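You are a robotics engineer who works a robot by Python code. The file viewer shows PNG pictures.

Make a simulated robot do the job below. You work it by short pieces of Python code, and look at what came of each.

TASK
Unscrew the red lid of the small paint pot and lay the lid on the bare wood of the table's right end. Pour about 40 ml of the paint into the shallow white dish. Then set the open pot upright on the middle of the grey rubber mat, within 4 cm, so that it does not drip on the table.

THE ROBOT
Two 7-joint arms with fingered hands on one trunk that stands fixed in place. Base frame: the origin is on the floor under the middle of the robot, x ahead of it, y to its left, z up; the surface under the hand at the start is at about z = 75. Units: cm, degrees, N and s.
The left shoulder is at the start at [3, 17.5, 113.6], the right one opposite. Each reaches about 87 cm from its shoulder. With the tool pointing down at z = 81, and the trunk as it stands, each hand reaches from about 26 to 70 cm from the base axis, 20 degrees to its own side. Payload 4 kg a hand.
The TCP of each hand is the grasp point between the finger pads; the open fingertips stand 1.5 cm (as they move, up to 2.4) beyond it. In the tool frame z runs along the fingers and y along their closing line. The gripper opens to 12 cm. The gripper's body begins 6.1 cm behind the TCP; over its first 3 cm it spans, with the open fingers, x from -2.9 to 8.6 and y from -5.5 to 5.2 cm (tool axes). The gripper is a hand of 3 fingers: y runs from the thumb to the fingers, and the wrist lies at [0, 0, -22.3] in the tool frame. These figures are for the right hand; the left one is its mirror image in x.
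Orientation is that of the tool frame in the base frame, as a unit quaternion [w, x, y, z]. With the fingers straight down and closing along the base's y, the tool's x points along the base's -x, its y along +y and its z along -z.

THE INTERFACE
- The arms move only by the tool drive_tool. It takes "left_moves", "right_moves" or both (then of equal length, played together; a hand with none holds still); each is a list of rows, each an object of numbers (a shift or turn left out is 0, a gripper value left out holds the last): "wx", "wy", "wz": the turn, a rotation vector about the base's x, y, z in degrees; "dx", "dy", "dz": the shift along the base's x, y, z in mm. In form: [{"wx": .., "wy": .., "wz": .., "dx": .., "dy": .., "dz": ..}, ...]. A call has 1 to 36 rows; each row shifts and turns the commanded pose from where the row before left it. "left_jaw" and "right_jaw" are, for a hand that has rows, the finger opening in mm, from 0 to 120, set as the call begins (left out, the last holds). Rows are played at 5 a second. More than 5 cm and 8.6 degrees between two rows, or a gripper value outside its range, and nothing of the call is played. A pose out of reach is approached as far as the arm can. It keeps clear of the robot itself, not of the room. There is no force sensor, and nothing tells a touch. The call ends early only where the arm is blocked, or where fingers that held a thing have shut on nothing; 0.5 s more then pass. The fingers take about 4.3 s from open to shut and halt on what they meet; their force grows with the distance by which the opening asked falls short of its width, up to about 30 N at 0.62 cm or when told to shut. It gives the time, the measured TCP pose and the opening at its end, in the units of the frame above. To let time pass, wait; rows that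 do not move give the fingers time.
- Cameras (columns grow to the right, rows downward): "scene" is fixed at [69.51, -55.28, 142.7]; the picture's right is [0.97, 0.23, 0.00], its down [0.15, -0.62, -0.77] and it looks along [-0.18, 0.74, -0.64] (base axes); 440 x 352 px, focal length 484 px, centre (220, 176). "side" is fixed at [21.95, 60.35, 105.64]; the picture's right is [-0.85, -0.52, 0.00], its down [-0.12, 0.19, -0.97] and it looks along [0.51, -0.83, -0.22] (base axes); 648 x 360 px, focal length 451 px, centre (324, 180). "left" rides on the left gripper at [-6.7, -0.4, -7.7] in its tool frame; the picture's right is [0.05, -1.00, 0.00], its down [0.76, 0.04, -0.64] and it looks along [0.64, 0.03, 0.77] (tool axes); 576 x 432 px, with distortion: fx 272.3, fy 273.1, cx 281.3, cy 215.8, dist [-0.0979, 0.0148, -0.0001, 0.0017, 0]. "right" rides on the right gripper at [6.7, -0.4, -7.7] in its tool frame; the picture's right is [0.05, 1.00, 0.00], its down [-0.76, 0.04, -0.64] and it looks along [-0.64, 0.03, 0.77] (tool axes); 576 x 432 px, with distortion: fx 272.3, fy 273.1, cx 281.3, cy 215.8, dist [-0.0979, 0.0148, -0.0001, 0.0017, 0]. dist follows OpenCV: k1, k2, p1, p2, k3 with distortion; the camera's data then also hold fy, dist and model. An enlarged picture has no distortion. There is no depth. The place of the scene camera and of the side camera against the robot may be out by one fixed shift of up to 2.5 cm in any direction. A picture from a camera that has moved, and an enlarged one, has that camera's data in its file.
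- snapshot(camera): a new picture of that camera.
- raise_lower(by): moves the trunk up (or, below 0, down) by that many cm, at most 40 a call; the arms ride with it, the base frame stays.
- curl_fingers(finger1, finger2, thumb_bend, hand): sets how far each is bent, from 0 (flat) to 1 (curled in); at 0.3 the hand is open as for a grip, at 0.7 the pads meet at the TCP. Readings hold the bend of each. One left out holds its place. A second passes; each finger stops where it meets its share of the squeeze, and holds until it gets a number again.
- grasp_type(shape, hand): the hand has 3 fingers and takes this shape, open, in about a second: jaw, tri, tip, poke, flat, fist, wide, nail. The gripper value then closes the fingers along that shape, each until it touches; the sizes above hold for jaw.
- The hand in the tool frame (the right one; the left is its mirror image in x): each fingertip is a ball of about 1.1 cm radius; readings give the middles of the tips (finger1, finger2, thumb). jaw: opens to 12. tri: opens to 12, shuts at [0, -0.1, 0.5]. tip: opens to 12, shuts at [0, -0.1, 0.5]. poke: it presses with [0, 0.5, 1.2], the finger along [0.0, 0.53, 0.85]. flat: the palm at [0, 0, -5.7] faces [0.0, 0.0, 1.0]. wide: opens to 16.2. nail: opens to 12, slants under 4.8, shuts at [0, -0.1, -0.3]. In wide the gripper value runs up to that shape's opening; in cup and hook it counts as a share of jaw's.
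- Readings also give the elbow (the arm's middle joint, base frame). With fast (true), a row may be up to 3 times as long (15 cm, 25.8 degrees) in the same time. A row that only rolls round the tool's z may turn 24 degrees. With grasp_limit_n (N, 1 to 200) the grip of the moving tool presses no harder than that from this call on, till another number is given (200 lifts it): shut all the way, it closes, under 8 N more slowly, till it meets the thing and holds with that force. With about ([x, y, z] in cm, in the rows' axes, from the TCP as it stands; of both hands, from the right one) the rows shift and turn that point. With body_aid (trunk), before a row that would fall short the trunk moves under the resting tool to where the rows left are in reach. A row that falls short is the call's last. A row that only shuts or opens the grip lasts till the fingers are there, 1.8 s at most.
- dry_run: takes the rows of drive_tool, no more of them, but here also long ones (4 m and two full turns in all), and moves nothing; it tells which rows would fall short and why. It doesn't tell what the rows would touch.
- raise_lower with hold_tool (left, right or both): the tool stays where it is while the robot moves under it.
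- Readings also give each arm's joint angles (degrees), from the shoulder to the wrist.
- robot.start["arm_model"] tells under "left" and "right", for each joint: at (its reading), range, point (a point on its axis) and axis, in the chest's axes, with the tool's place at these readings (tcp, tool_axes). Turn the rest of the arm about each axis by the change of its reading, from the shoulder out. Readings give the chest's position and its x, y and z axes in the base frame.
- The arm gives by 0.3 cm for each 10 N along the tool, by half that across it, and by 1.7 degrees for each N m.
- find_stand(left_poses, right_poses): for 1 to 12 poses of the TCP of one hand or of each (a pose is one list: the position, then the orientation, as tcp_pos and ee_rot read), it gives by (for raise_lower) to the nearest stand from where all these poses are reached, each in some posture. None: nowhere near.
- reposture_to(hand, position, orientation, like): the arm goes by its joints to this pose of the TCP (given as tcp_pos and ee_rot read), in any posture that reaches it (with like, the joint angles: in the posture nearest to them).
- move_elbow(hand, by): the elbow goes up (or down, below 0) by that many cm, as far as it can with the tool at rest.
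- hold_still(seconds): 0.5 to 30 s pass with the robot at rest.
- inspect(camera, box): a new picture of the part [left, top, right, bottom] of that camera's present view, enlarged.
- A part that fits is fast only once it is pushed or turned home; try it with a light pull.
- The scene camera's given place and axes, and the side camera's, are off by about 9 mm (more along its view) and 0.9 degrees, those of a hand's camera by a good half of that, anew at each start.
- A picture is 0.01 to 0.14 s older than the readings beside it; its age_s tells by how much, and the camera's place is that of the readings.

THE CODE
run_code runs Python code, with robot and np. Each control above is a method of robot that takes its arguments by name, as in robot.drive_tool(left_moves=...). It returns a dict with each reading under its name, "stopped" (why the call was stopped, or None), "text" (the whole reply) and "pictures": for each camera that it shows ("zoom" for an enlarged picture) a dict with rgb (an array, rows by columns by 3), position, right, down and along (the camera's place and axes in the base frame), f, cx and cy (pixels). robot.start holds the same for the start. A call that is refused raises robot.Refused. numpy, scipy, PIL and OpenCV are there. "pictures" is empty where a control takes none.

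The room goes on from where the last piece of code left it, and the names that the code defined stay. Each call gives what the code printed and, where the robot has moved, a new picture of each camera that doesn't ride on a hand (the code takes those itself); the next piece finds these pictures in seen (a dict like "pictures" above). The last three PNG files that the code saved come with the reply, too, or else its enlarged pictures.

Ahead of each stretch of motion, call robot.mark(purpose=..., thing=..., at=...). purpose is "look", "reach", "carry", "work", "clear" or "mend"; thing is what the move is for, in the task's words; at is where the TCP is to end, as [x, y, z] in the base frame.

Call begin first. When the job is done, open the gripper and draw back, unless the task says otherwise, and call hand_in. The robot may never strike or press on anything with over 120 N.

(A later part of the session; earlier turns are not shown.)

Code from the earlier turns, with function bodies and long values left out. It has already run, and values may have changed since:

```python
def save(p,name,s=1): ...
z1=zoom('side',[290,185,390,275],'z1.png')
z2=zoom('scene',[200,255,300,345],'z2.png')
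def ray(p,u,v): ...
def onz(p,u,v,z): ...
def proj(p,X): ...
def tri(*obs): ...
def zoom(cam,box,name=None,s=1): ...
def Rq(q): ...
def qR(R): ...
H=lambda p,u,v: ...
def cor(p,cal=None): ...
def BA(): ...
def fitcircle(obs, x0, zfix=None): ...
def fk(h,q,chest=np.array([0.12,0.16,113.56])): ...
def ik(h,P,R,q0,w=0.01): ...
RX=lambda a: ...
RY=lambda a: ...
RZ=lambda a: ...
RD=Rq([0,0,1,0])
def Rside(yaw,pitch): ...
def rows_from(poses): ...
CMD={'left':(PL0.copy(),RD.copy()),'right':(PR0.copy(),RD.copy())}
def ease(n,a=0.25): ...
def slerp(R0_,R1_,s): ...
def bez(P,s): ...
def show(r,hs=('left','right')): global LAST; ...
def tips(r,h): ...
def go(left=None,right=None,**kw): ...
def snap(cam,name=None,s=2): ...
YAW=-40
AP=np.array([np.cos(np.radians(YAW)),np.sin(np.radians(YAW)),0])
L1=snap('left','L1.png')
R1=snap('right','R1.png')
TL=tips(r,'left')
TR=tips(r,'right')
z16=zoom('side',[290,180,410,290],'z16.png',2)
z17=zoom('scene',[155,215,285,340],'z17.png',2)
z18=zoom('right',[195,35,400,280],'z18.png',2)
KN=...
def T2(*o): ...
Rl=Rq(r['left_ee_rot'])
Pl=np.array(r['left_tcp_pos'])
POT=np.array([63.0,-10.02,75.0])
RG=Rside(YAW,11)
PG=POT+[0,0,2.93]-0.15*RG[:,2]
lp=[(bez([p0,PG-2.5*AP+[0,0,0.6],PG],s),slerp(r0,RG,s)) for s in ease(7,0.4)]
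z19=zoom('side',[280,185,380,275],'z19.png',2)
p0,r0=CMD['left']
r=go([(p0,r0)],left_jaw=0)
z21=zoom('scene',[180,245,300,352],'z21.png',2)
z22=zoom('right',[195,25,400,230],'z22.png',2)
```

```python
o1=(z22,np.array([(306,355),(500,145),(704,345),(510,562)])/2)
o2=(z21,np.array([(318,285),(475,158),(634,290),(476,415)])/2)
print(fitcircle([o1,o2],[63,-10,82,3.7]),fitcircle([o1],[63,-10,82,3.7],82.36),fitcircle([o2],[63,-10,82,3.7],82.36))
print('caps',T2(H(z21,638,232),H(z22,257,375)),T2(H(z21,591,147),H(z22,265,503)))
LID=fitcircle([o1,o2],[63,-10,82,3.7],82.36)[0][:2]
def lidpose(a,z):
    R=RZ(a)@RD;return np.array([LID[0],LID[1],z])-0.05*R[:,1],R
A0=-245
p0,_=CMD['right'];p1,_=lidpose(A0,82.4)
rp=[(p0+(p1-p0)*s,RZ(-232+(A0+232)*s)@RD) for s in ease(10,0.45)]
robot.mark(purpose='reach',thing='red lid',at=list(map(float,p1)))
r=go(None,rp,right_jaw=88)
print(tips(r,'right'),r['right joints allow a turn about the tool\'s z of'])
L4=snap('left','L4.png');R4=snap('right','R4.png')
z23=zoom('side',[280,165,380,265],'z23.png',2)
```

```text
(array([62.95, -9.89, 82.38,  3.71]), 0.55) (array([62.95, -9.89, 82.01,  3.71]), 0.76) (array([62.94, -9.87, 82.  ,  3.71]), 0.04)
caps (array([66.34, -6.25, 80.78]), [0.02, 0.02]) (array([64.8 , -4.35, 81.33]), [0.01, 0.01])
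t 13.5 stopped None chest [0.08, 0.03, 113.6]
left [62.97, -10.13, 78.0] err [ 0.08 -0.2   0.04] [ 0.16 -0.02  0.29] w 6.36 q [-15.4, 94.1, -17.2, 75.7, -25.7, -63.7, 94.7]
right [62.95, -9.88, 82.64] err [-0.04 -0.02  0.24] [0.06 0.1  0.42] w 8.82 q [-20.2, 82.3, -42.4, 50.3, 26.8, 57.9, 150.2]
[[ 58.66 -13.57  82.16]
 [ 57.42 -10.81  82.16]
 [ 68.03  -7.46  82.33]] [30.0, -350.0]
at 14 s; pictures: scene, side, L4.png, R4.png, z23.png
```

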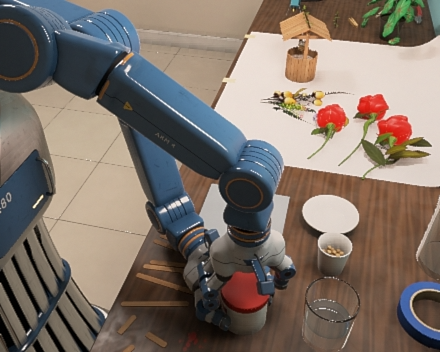

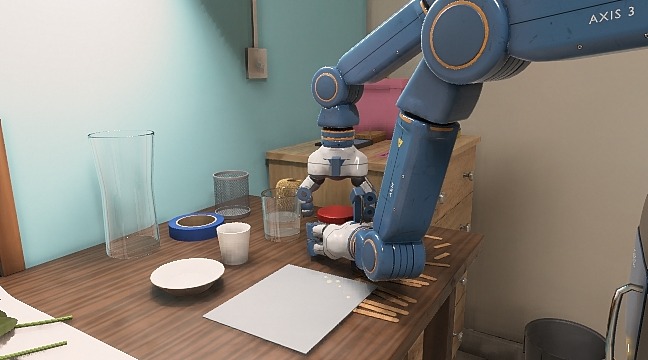

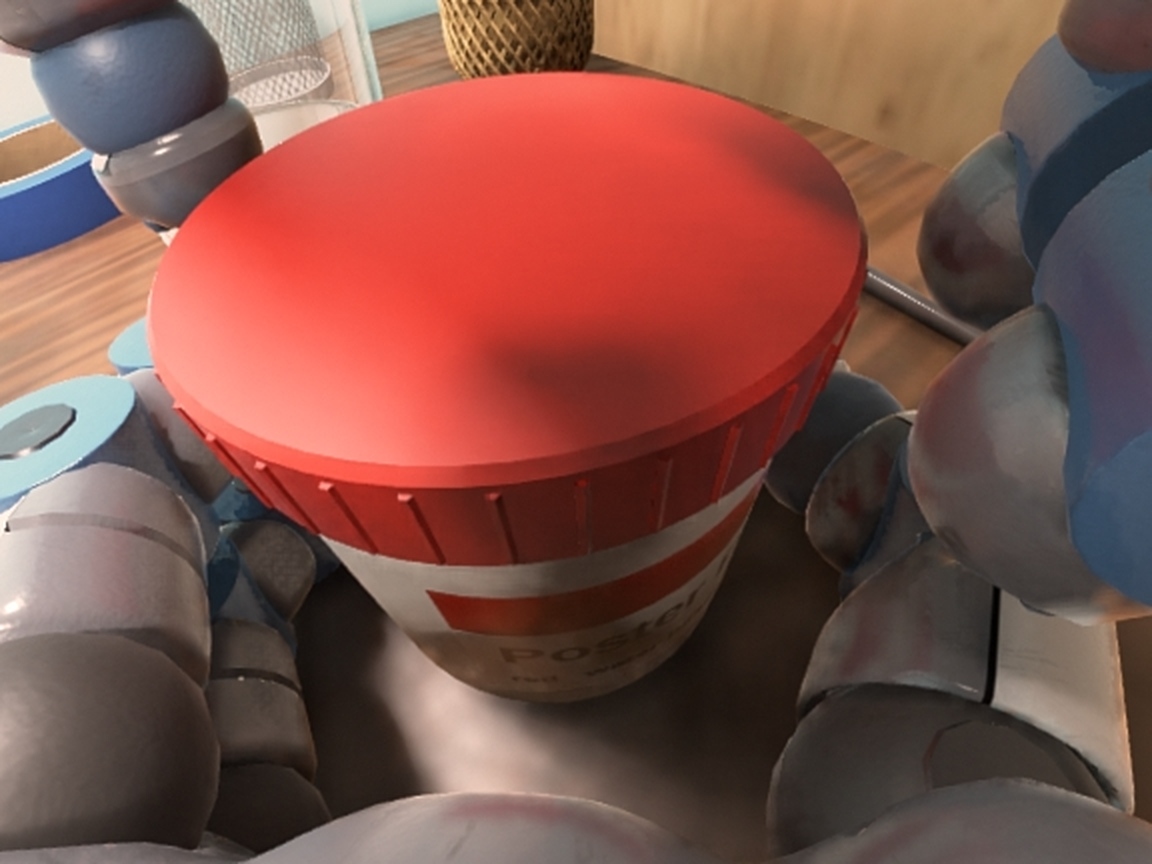

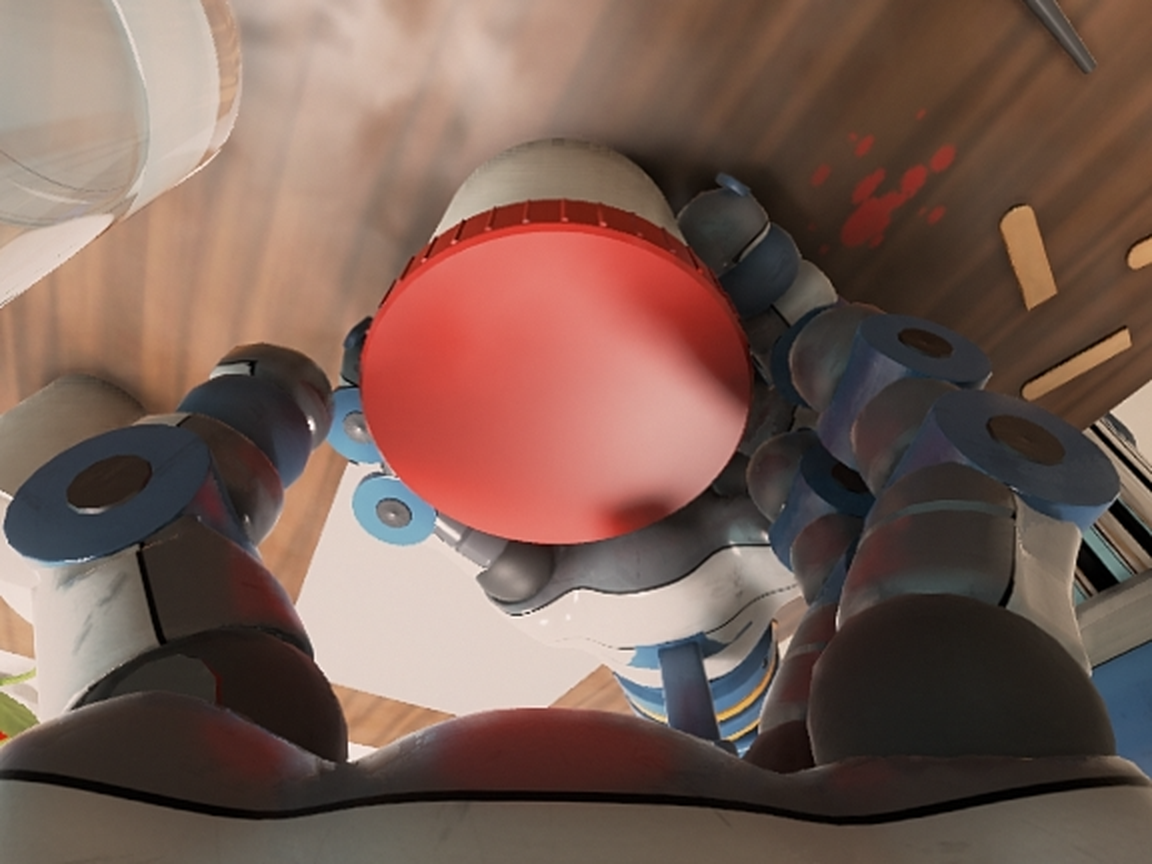

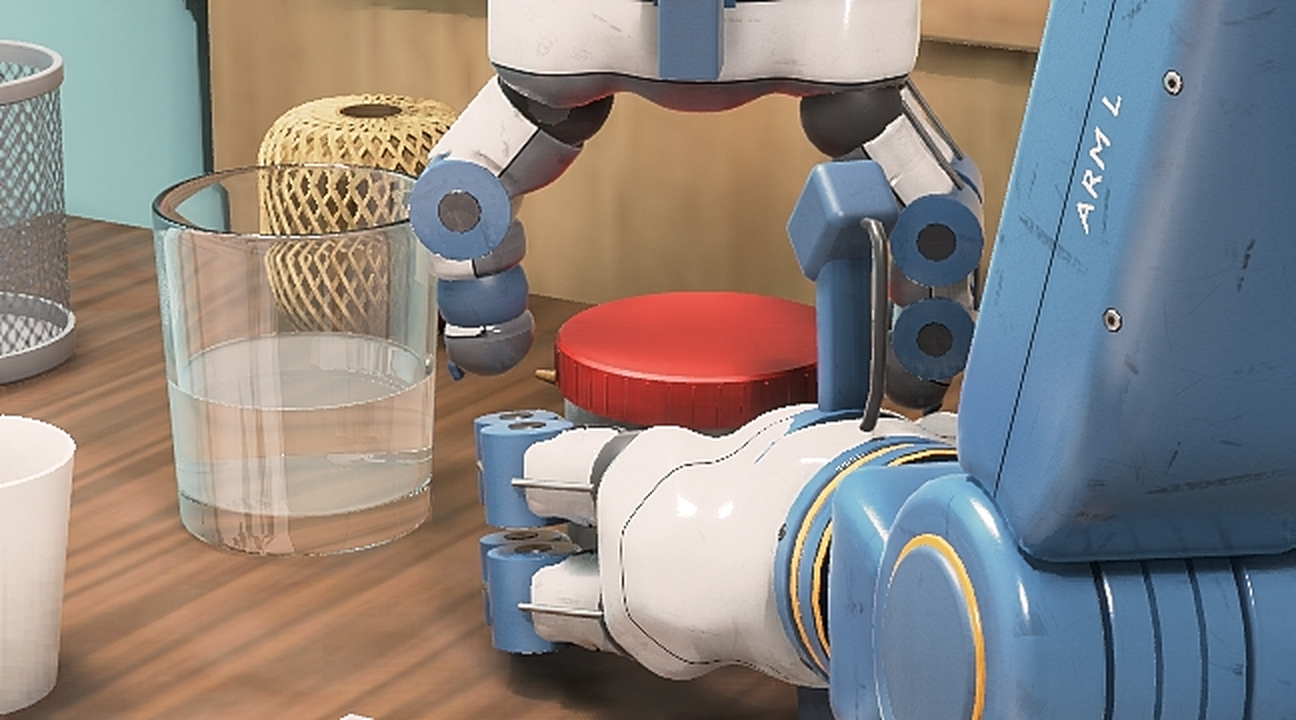

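```python
p0,r0=CMD['right']
robot.mark(purpose='reach',thing='red lid',at=list(map(float,p0)))
r=go(None,[(p0-[0,0,0.15],r0),(p0-[0,0,0.15],r0),(p0-[0,0,0.15],r0)],right_jaw=0)
print(tips(r,'right'),r['right_fingertips'],r['right_bend'])
L5=snap('left','L5.png');R5=snap('right','R5.png')
z24=zoom('side',[280,165,380,265],'z24.png',2)
```

```text
t 14.6 stopped None chest [0.09, 0.02, 113.6]
left [62.98, -10.14, 77.99] err [ 0.09 -0.21  0.03] [ 0.16 -0.02  0.29] w 6.36 q [-15.4, 94.1, -17.2, 75.7, -25.7, -63.7, 94.7]
right [62.75, -9.97, 82.29] err [-0.24 -0.11  0.04] [0.03 0.25 0.42] w 7.14 q [-20.2, 82.5, -42.4, 50.4, 26.8, 57.7, 150.3]
[[ 59.33 -13.24  81.76]
 [ 58.03 -10.53  81.79]
 [ 67.22  -7.85  81.97]] [[1.49, 4.49, 0.54], [-1.52, 4.5, 0.52], [0.0, -4.95, 0.3]] [0.47, 0.47, 0.45]
at 15 s; pictures: scene, side, L5.png, R5.png, z24.png
```

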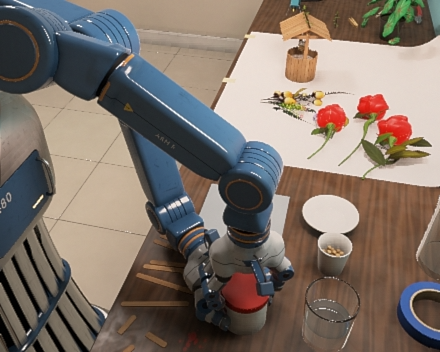

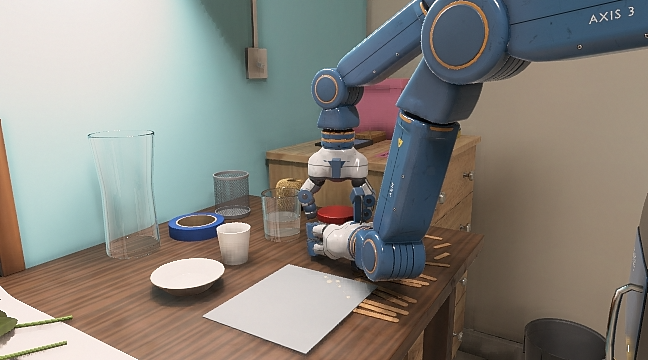

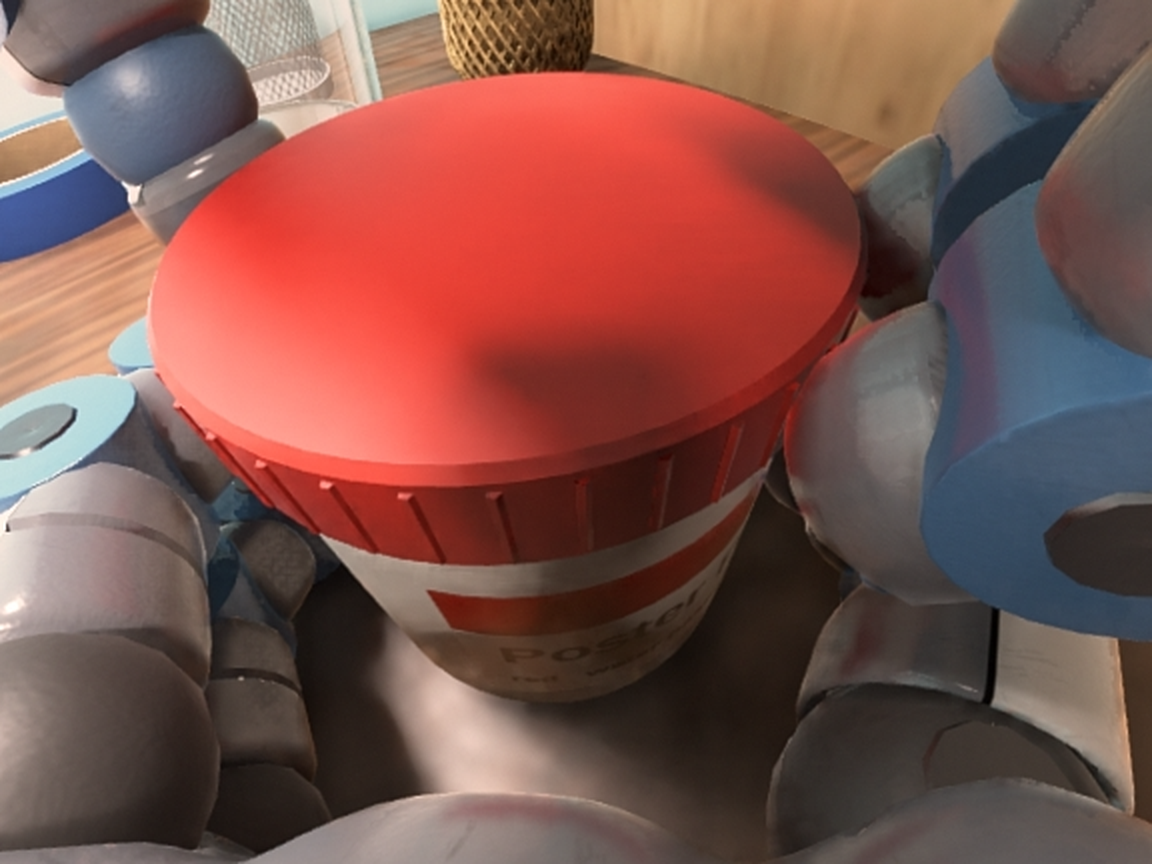

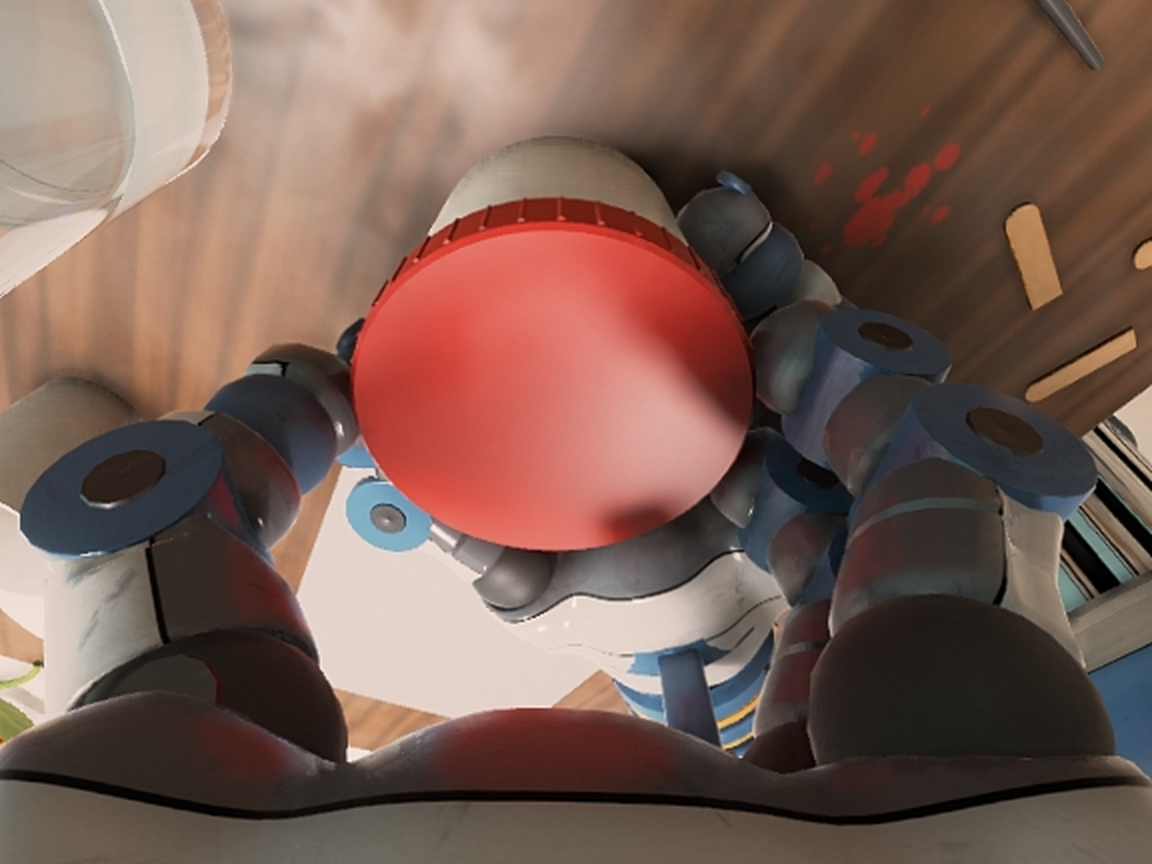

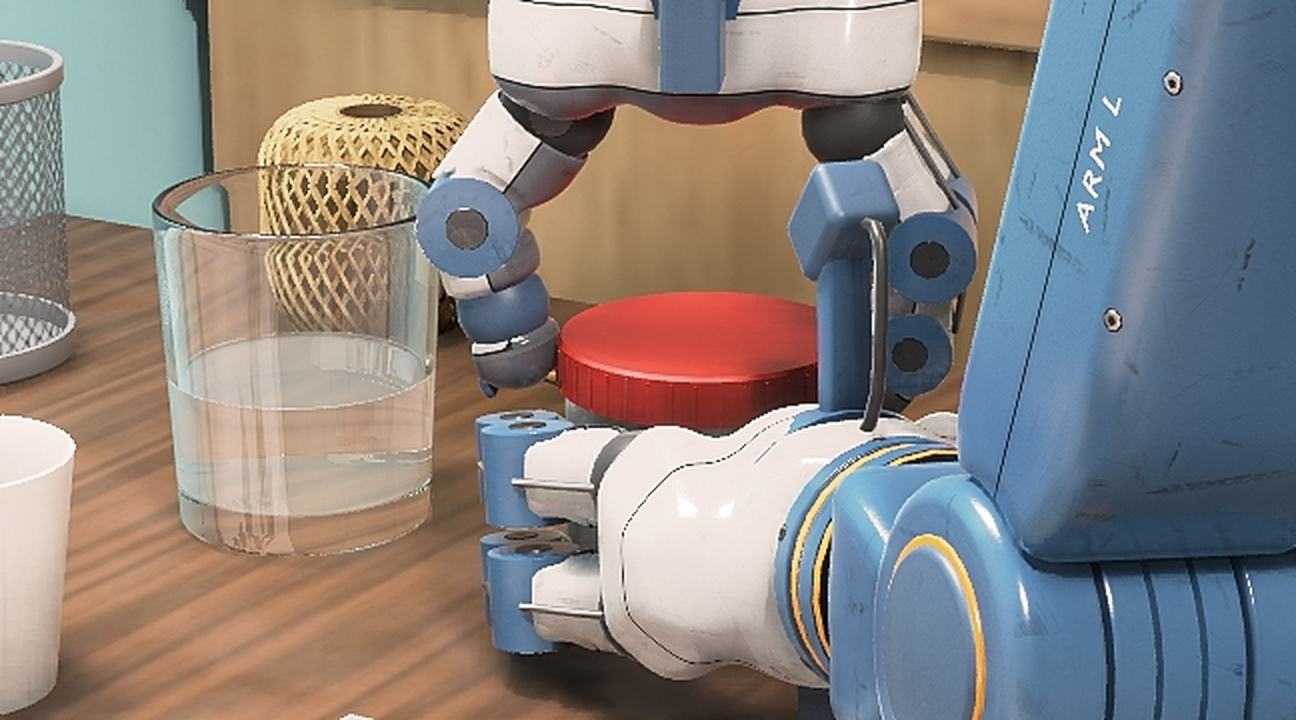

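```python
p0,r0=CMD['right']
robot.mark(purpose='work',thing='red lid',at=list(map(float,p0+[0,0,0.15])))
ang=np.cumsum([2,4,6]+[8.4]*10+[4])
rp=[(p0+np.array([-0.08,-0.04,0])*min(1,a/40)+[0,0,0.15*min(1,a/40)],RZ(a)@r0) for a in ang]
r=go(None,rp)
TURN=ang[-1]
print(tips(r,'right'),r['right_fingertips'],r['left_fingertips'])
L6=snap('left','L6.png');R6=snap('right','R6.png')
z25=zoom('side',[280,165,380,265],'z25.png',2)
```

```text
t 18.1 stopped None chest [0.08, 0.03, 113.59]
left [63.14, -10.02, 77.96] err [ 0.25 -0.09  0.  ] [0.08 0.01 0.22] w 6.2 q [-15.5, 94.1, -17.1, 75.3, -25.6, -63.5, 94.8]
right [62.75, -9.88, 82.38] err [-0.16  0.02 -0.02] [0.26 0.32 0.53] w 6.63 q [-14.7, 78.1, -26.2, 51.3, 7.4, 55.4, 58.4]
[[ 66.62 -12.5   81.89]
 [ 64.05 -14.35  81.8 ]
 [ 60.11  -6.23  82.14]] [[1.63, 4.39, 0.46], [-1.54, 4.4, 0.55], [-0.03, -4.5, 0.27]] [[-1.52, 4.27, 0.55], [1.49, 4.31, 0.39], [-0.04, -4.41, 0.24]]
at 18 s; pictures: scene, side, L6.png, R6.png, z25.png
```

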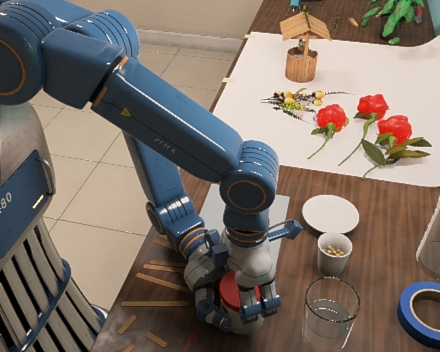

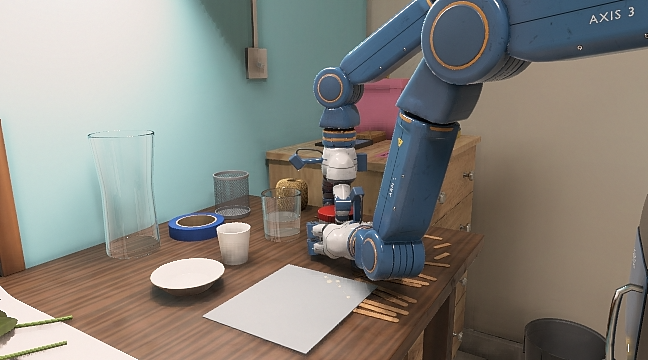

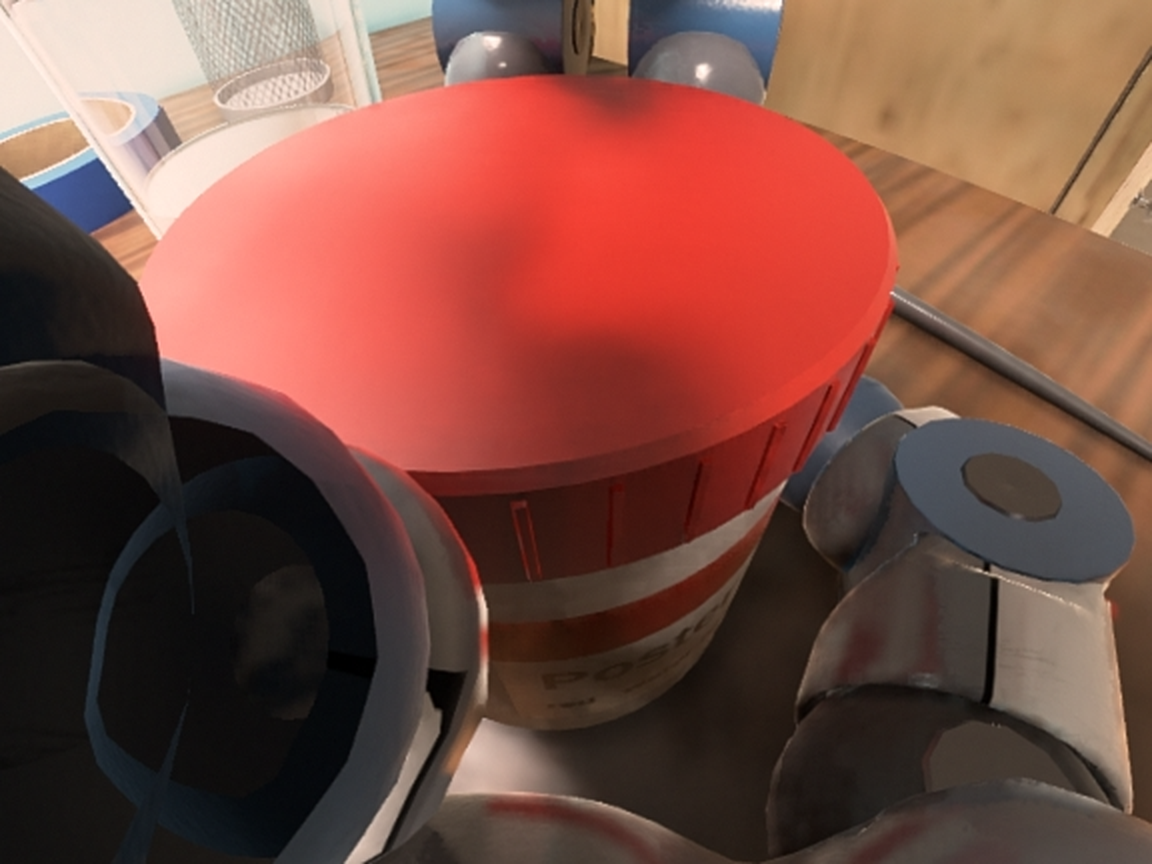

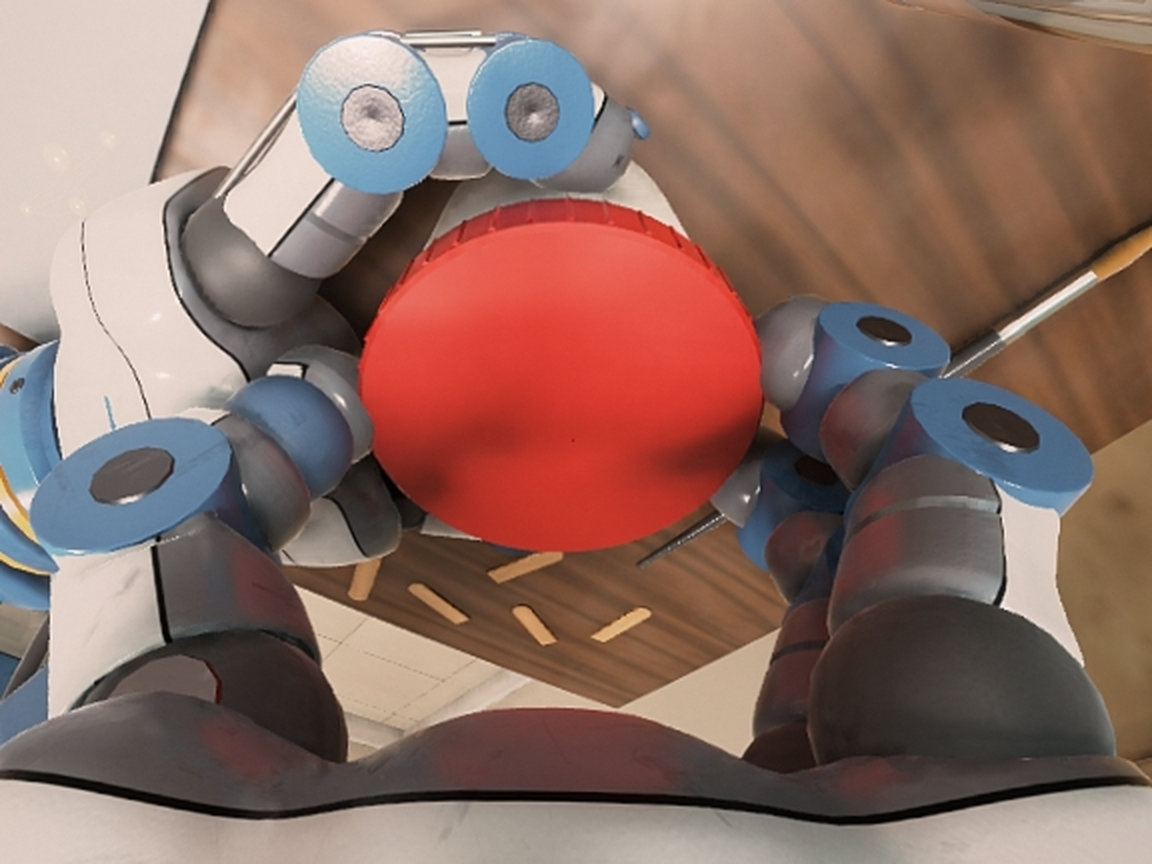

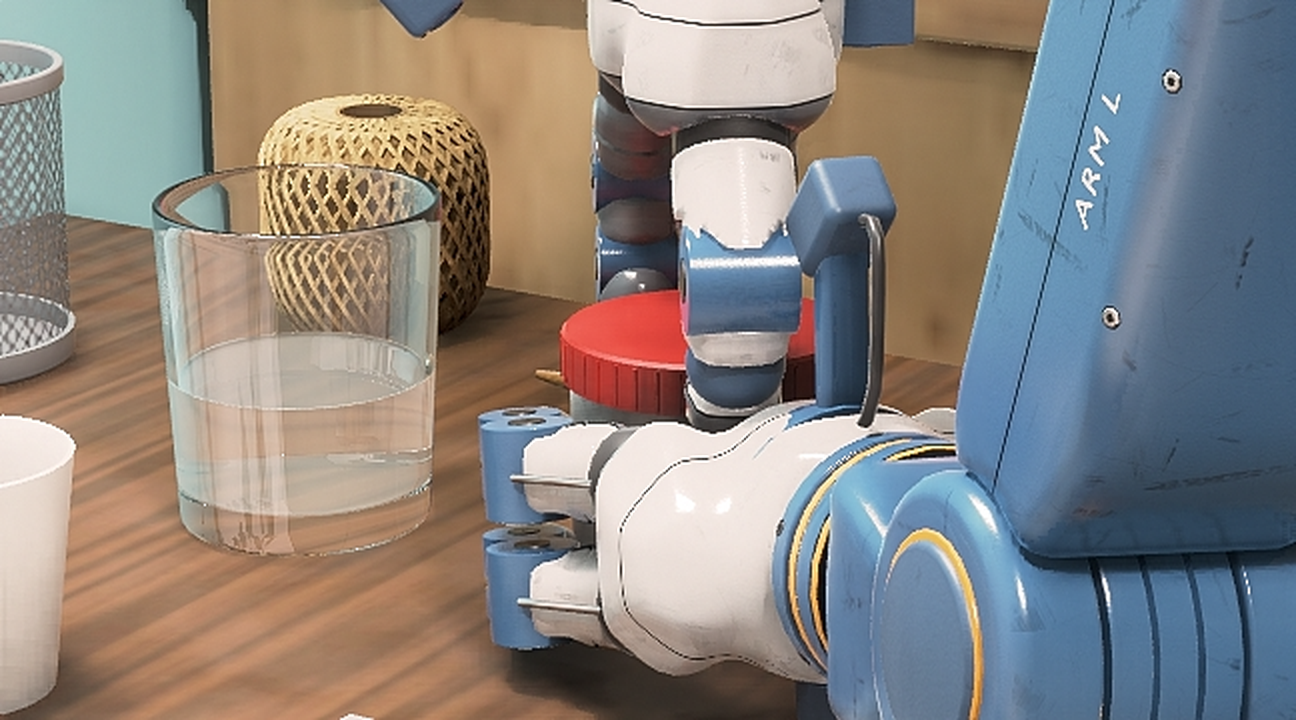

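```python
X,e=T2(H(z22,541,797),H(z19,806,92));print(X,e,(X-np.array([62.97,-10.14,78.0]))@RG)
Rr=Rq(r['right_ee_rot']);Pr=np.array(r['right_tcp_pos'])
o,d=ray(cor(R6),1000/2,426/2);o=(o-Pr)@Rr;d=d@Rr;print('mid cap',o+d*((2.78-o[0])/d[0]))
o,d=ray(cor(R6),1092/2,458/2);o=(o-Pr)@Rr;d=d@Rr;print('mid cap edge',o+d*((2.7-o[0])/d[0]))
z26=zoom('scene',[185,235,295,345],'z26.png',2)
p0,r0=CMD['right']
print(robot.dry_run(right_moves=[dict(wz=8.0,dz=0.08)]*30)['text'])
```

```text
[58.18 -5.57 86.87] [0.01, 0.01] [-7.45  0.42 -8.18]
mid cap [ 2.78  5.2  -3.16]
mid cap edge [ 2.7   6.26 -3.59]
every row is in reach
right fingertips at the last pose, as now bent (base frame): [[58.6, -11.9, 82.2], [58.3, -8.8, 82.2], [67.3, -9.5, 82.4]]
at 18 s; pictures: scene, side, z26.png
```

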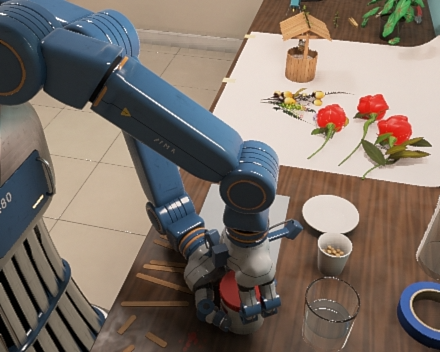

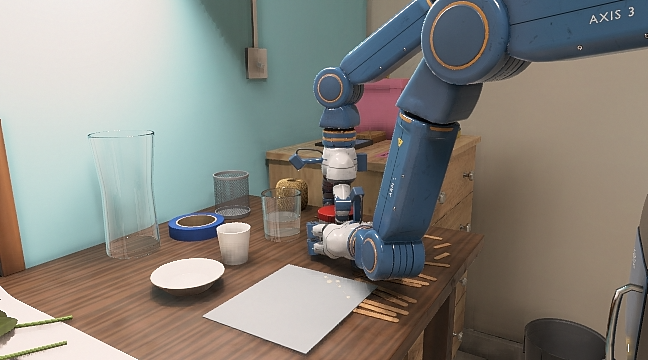

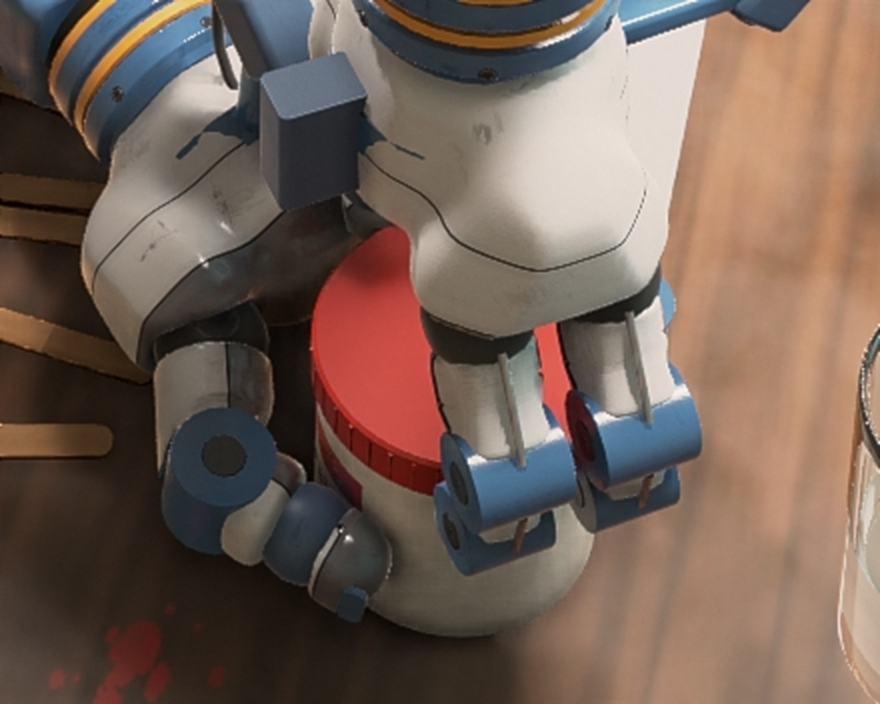

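```python
p0,r0=CMD['left']
robot.mark(purpose='work',thing='small paint pot',at=list(map(float,p0-0.55*AP)))
r=go([(p0-0.05*AP,r0),(p0-0.15*AP,r0),(p0-0.35*AP,r0),(p0-0.55*AP,r0)],grasp_limit_n=1)
print(r['left_fingertips'],(np.array(r['right_tcp_pos'])-r['left_tcp_pos'])@AP)
L7=snap('left','L7.png');R7=snap('right','R7.png')
```

```text
t 19.3 stopped None chest [0.08, 0.03, 113.59]
left [62.69, -9.73, 78.03] err [ 0.22 -0.16  0.07] [ 0.03 -0.14  0.21] w 6.68 q [-15.3, 93.7, -17.1, 76.7, -25.8, -64.5, 94.5]
right [62.52, -9.79, 82.53] err [-0.39  0.11  0.13] [0.48 0.39 0.64] w 6.63 q [-14.6, 78.2, -26.1, 51.1, 7.4, 55.6, 58.2]
[[-1.65, 4.43, 0.53], [1.59, 4.46, 0.53], [0.01, -4.55, 0.43]] -0.09166029874903059
at 19 s; pictures: scene, side, L7.png, R7.png
```

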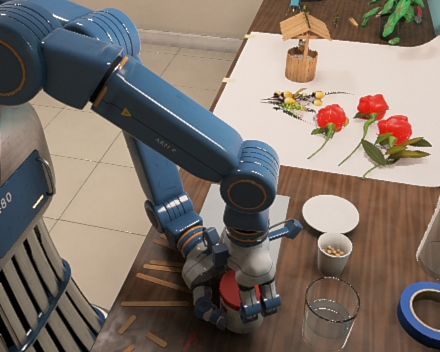

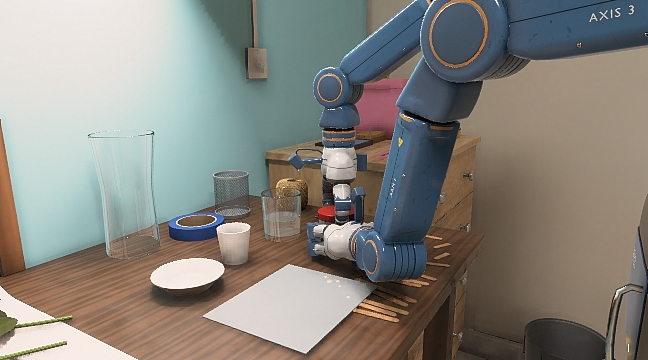

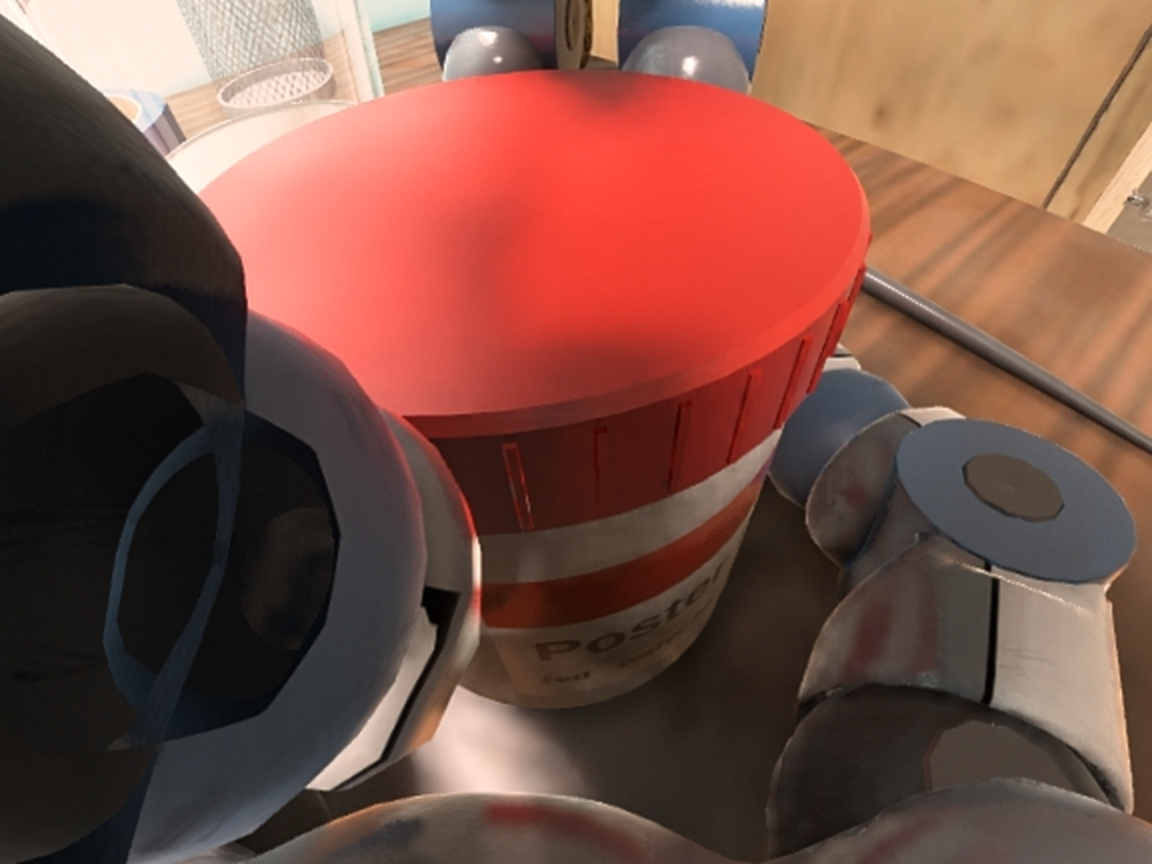

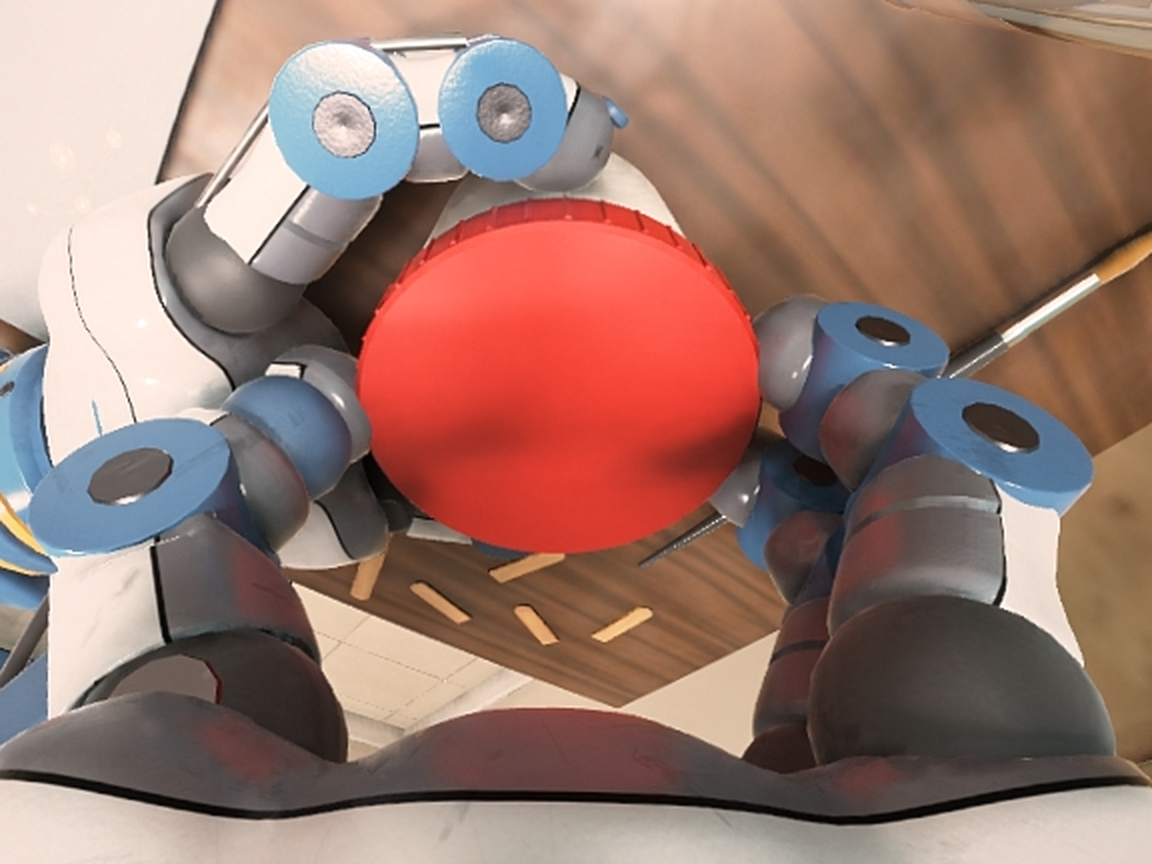

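```python
p0,r0=CMD['right']
robot.mark(purpose='work',thing='red lid',at=list(map(float,p0+[0,0,0.25])))
ang=np.cumsum([0.5,2,4,6]+[8.4]*18+[5])
rp=[(p0+np.array([0.08,-0.04,0.25])*a/ang[-1],RZ(a)@r0) for a in ang]
r=go([CMD['left']]*len(rp),rp,grasp_limit_n=20)
TURN+=ang[-1];print(TURN)
print(tips(r,'right'),r['right_fingertips'],r['left_fingertips'])
L8=snap('left','L8.png');R8=snap('right','R8.png')
z27=zoom('scene',[185,235,295,345],'z27.png',2)
```

```text
t 24.4 stopped None chest [0.09, 0.03, 113.59]
left [62.54, -9.85, 78.08] err [ 0.07 -0.28  0.12] [-0.06 -0.11  0.14] w 6.38 q [-15.3, 93.7, -17.1, 77.0, -25.7, -64.8, 94.3]
right [62.78, -9.67, 82.65] err [-0.21  0.27  0.  ] [0.4  0.32 0.54] w 6.75 q [-1.9, 75.7, 5.0, 51.0, -29.0, 58.2, -94.4]
268.70000000000005
[[ 59.45  -6.21  82.18]
 [ 62.37  -5.02  82.13]
 [ 64.57 -13.87  82.28]] [[1.61, 4.52, 0.51], [-1.54, 4.4, 0.55], [0.09, -4.57, 0.33]] [[-1.54, 4.39, 0.47], [1.54, 4.33, 0.5], [-0.06, -4.35, 0.22]]
at 24 s; pictures: scene, side, L8.png, R8.png, z27.png
```

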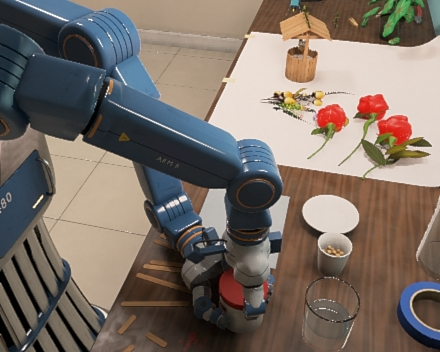

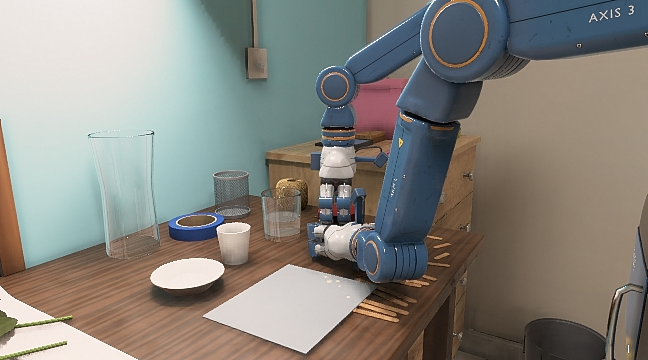

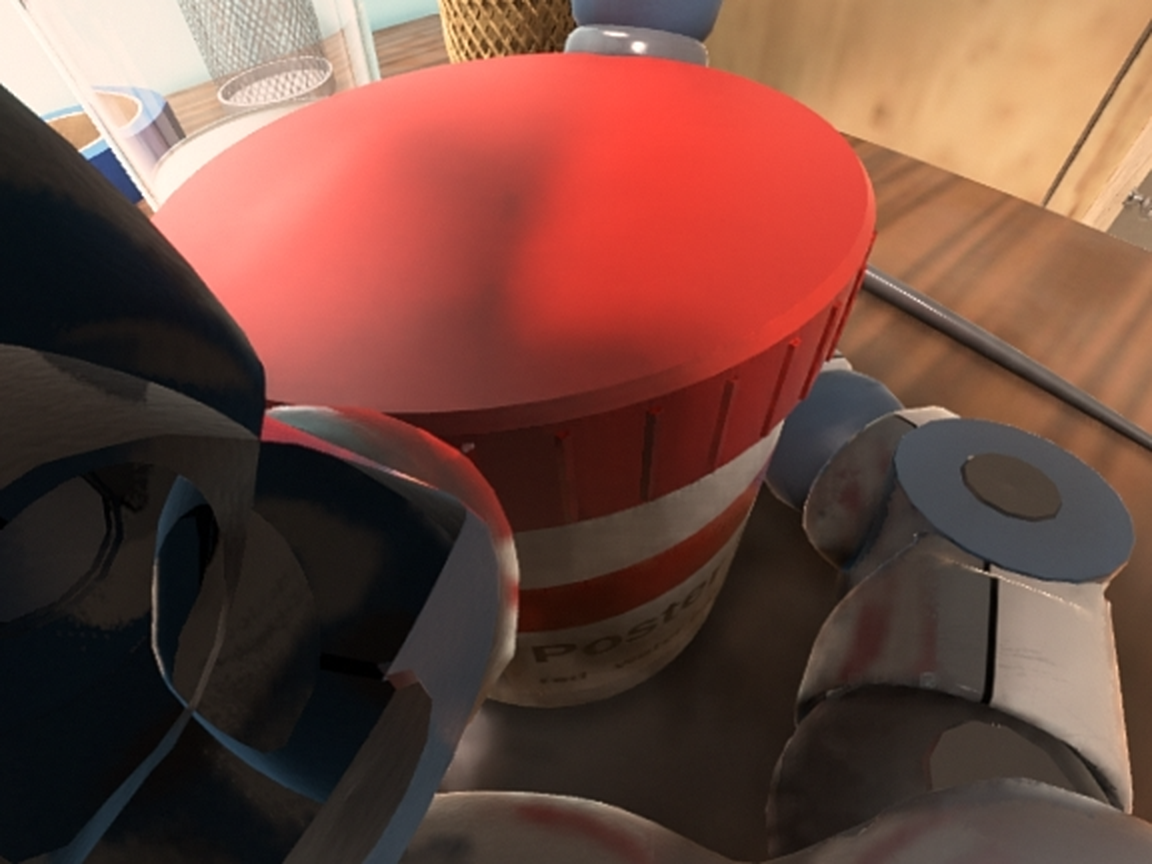

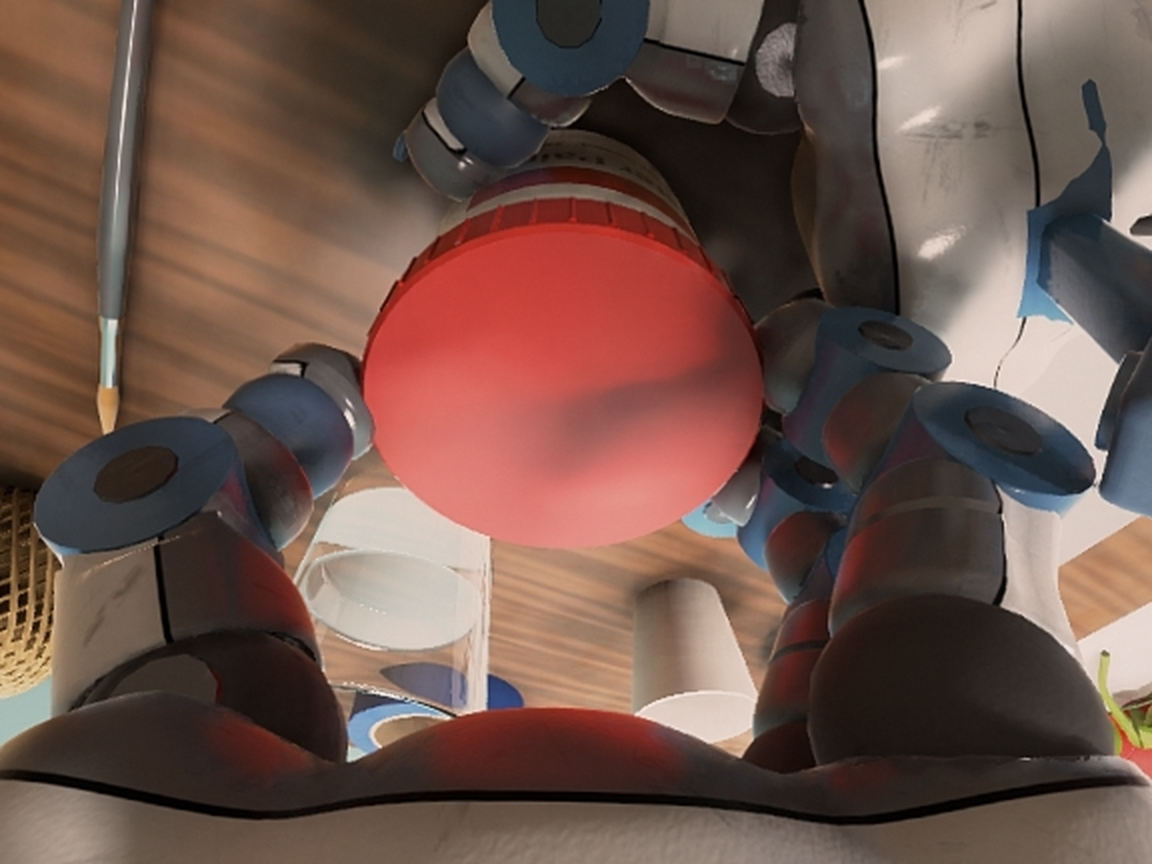

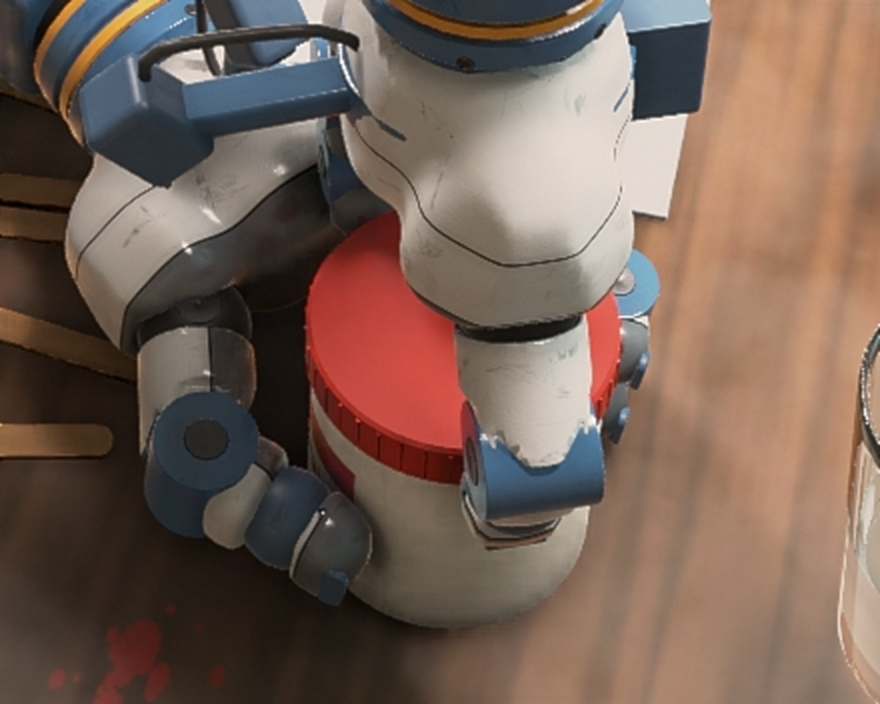

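```python
print(r['right joints allow a turn about the tool\'s z of'])
p0,r0=CMD['right']
robot.mark(purpose='work',thing='red lid',at=list(map(float,p0+[0,0,0.55])))
ang=np.cumsum([4]+[8.4]*8+[5])
rp=[(p0+np.array([0.0,-0.04,0.12])*a/ang[-1],RZ(a)@r0) for a in ang]
rp+=[(rp[-1][0]+[0,0,0.22],rp[-1][1]),(rp[-1][0]+[0,0,0.45],rp[-1][1])]
r=go(None,rp)
TURN+=ang[-1];print(TURN)
print(tips(r,'right'),r['right_fingertips'],r['left_fingertips'])
L9=snap('left','L9.png');R9=snap('right','R9.png')
z28=zoom('scene',[185,235,295,345],'z28.png',2)
```

```text
[300.0, -90.0]
t 27.2 stopped None chest [0.08, 0.02, 113.59]
left [62.54, -9.76, 78.1] err [ 0.07 -0.19  0.14] [ 0.19 -0.1   0.02] w 6.38 q [-15.4, 93.5, -17.2, 77.1, -25.8, -64.7, 94.3]
right [62.88, -9.62, 83.16] err [-0.11  0.36 -0.06] [ 0.09 -0.07  0.56] w 6.75 q [2.7, 75.9, 16.7, 51.6, -42.3, 61.2, -165.2]
344.90000000000003
[[ 58.73 -11.81  82.64]
 [ 58.25  -8.89  82.67]
 [ 67.39  -8.88  82.84]] [[1.4, 4.48, 0.51], [-1.56, 4.42, 0.49], [0.09, -4.57, 0.33]] [[-1.57, 4.37, 0.52], [1.54, 4.33, 0.5], [-0.06, -4.35, 0.22]]
at 27 s; pictures: scene, side, L9.png, R9.png, z28.png
```

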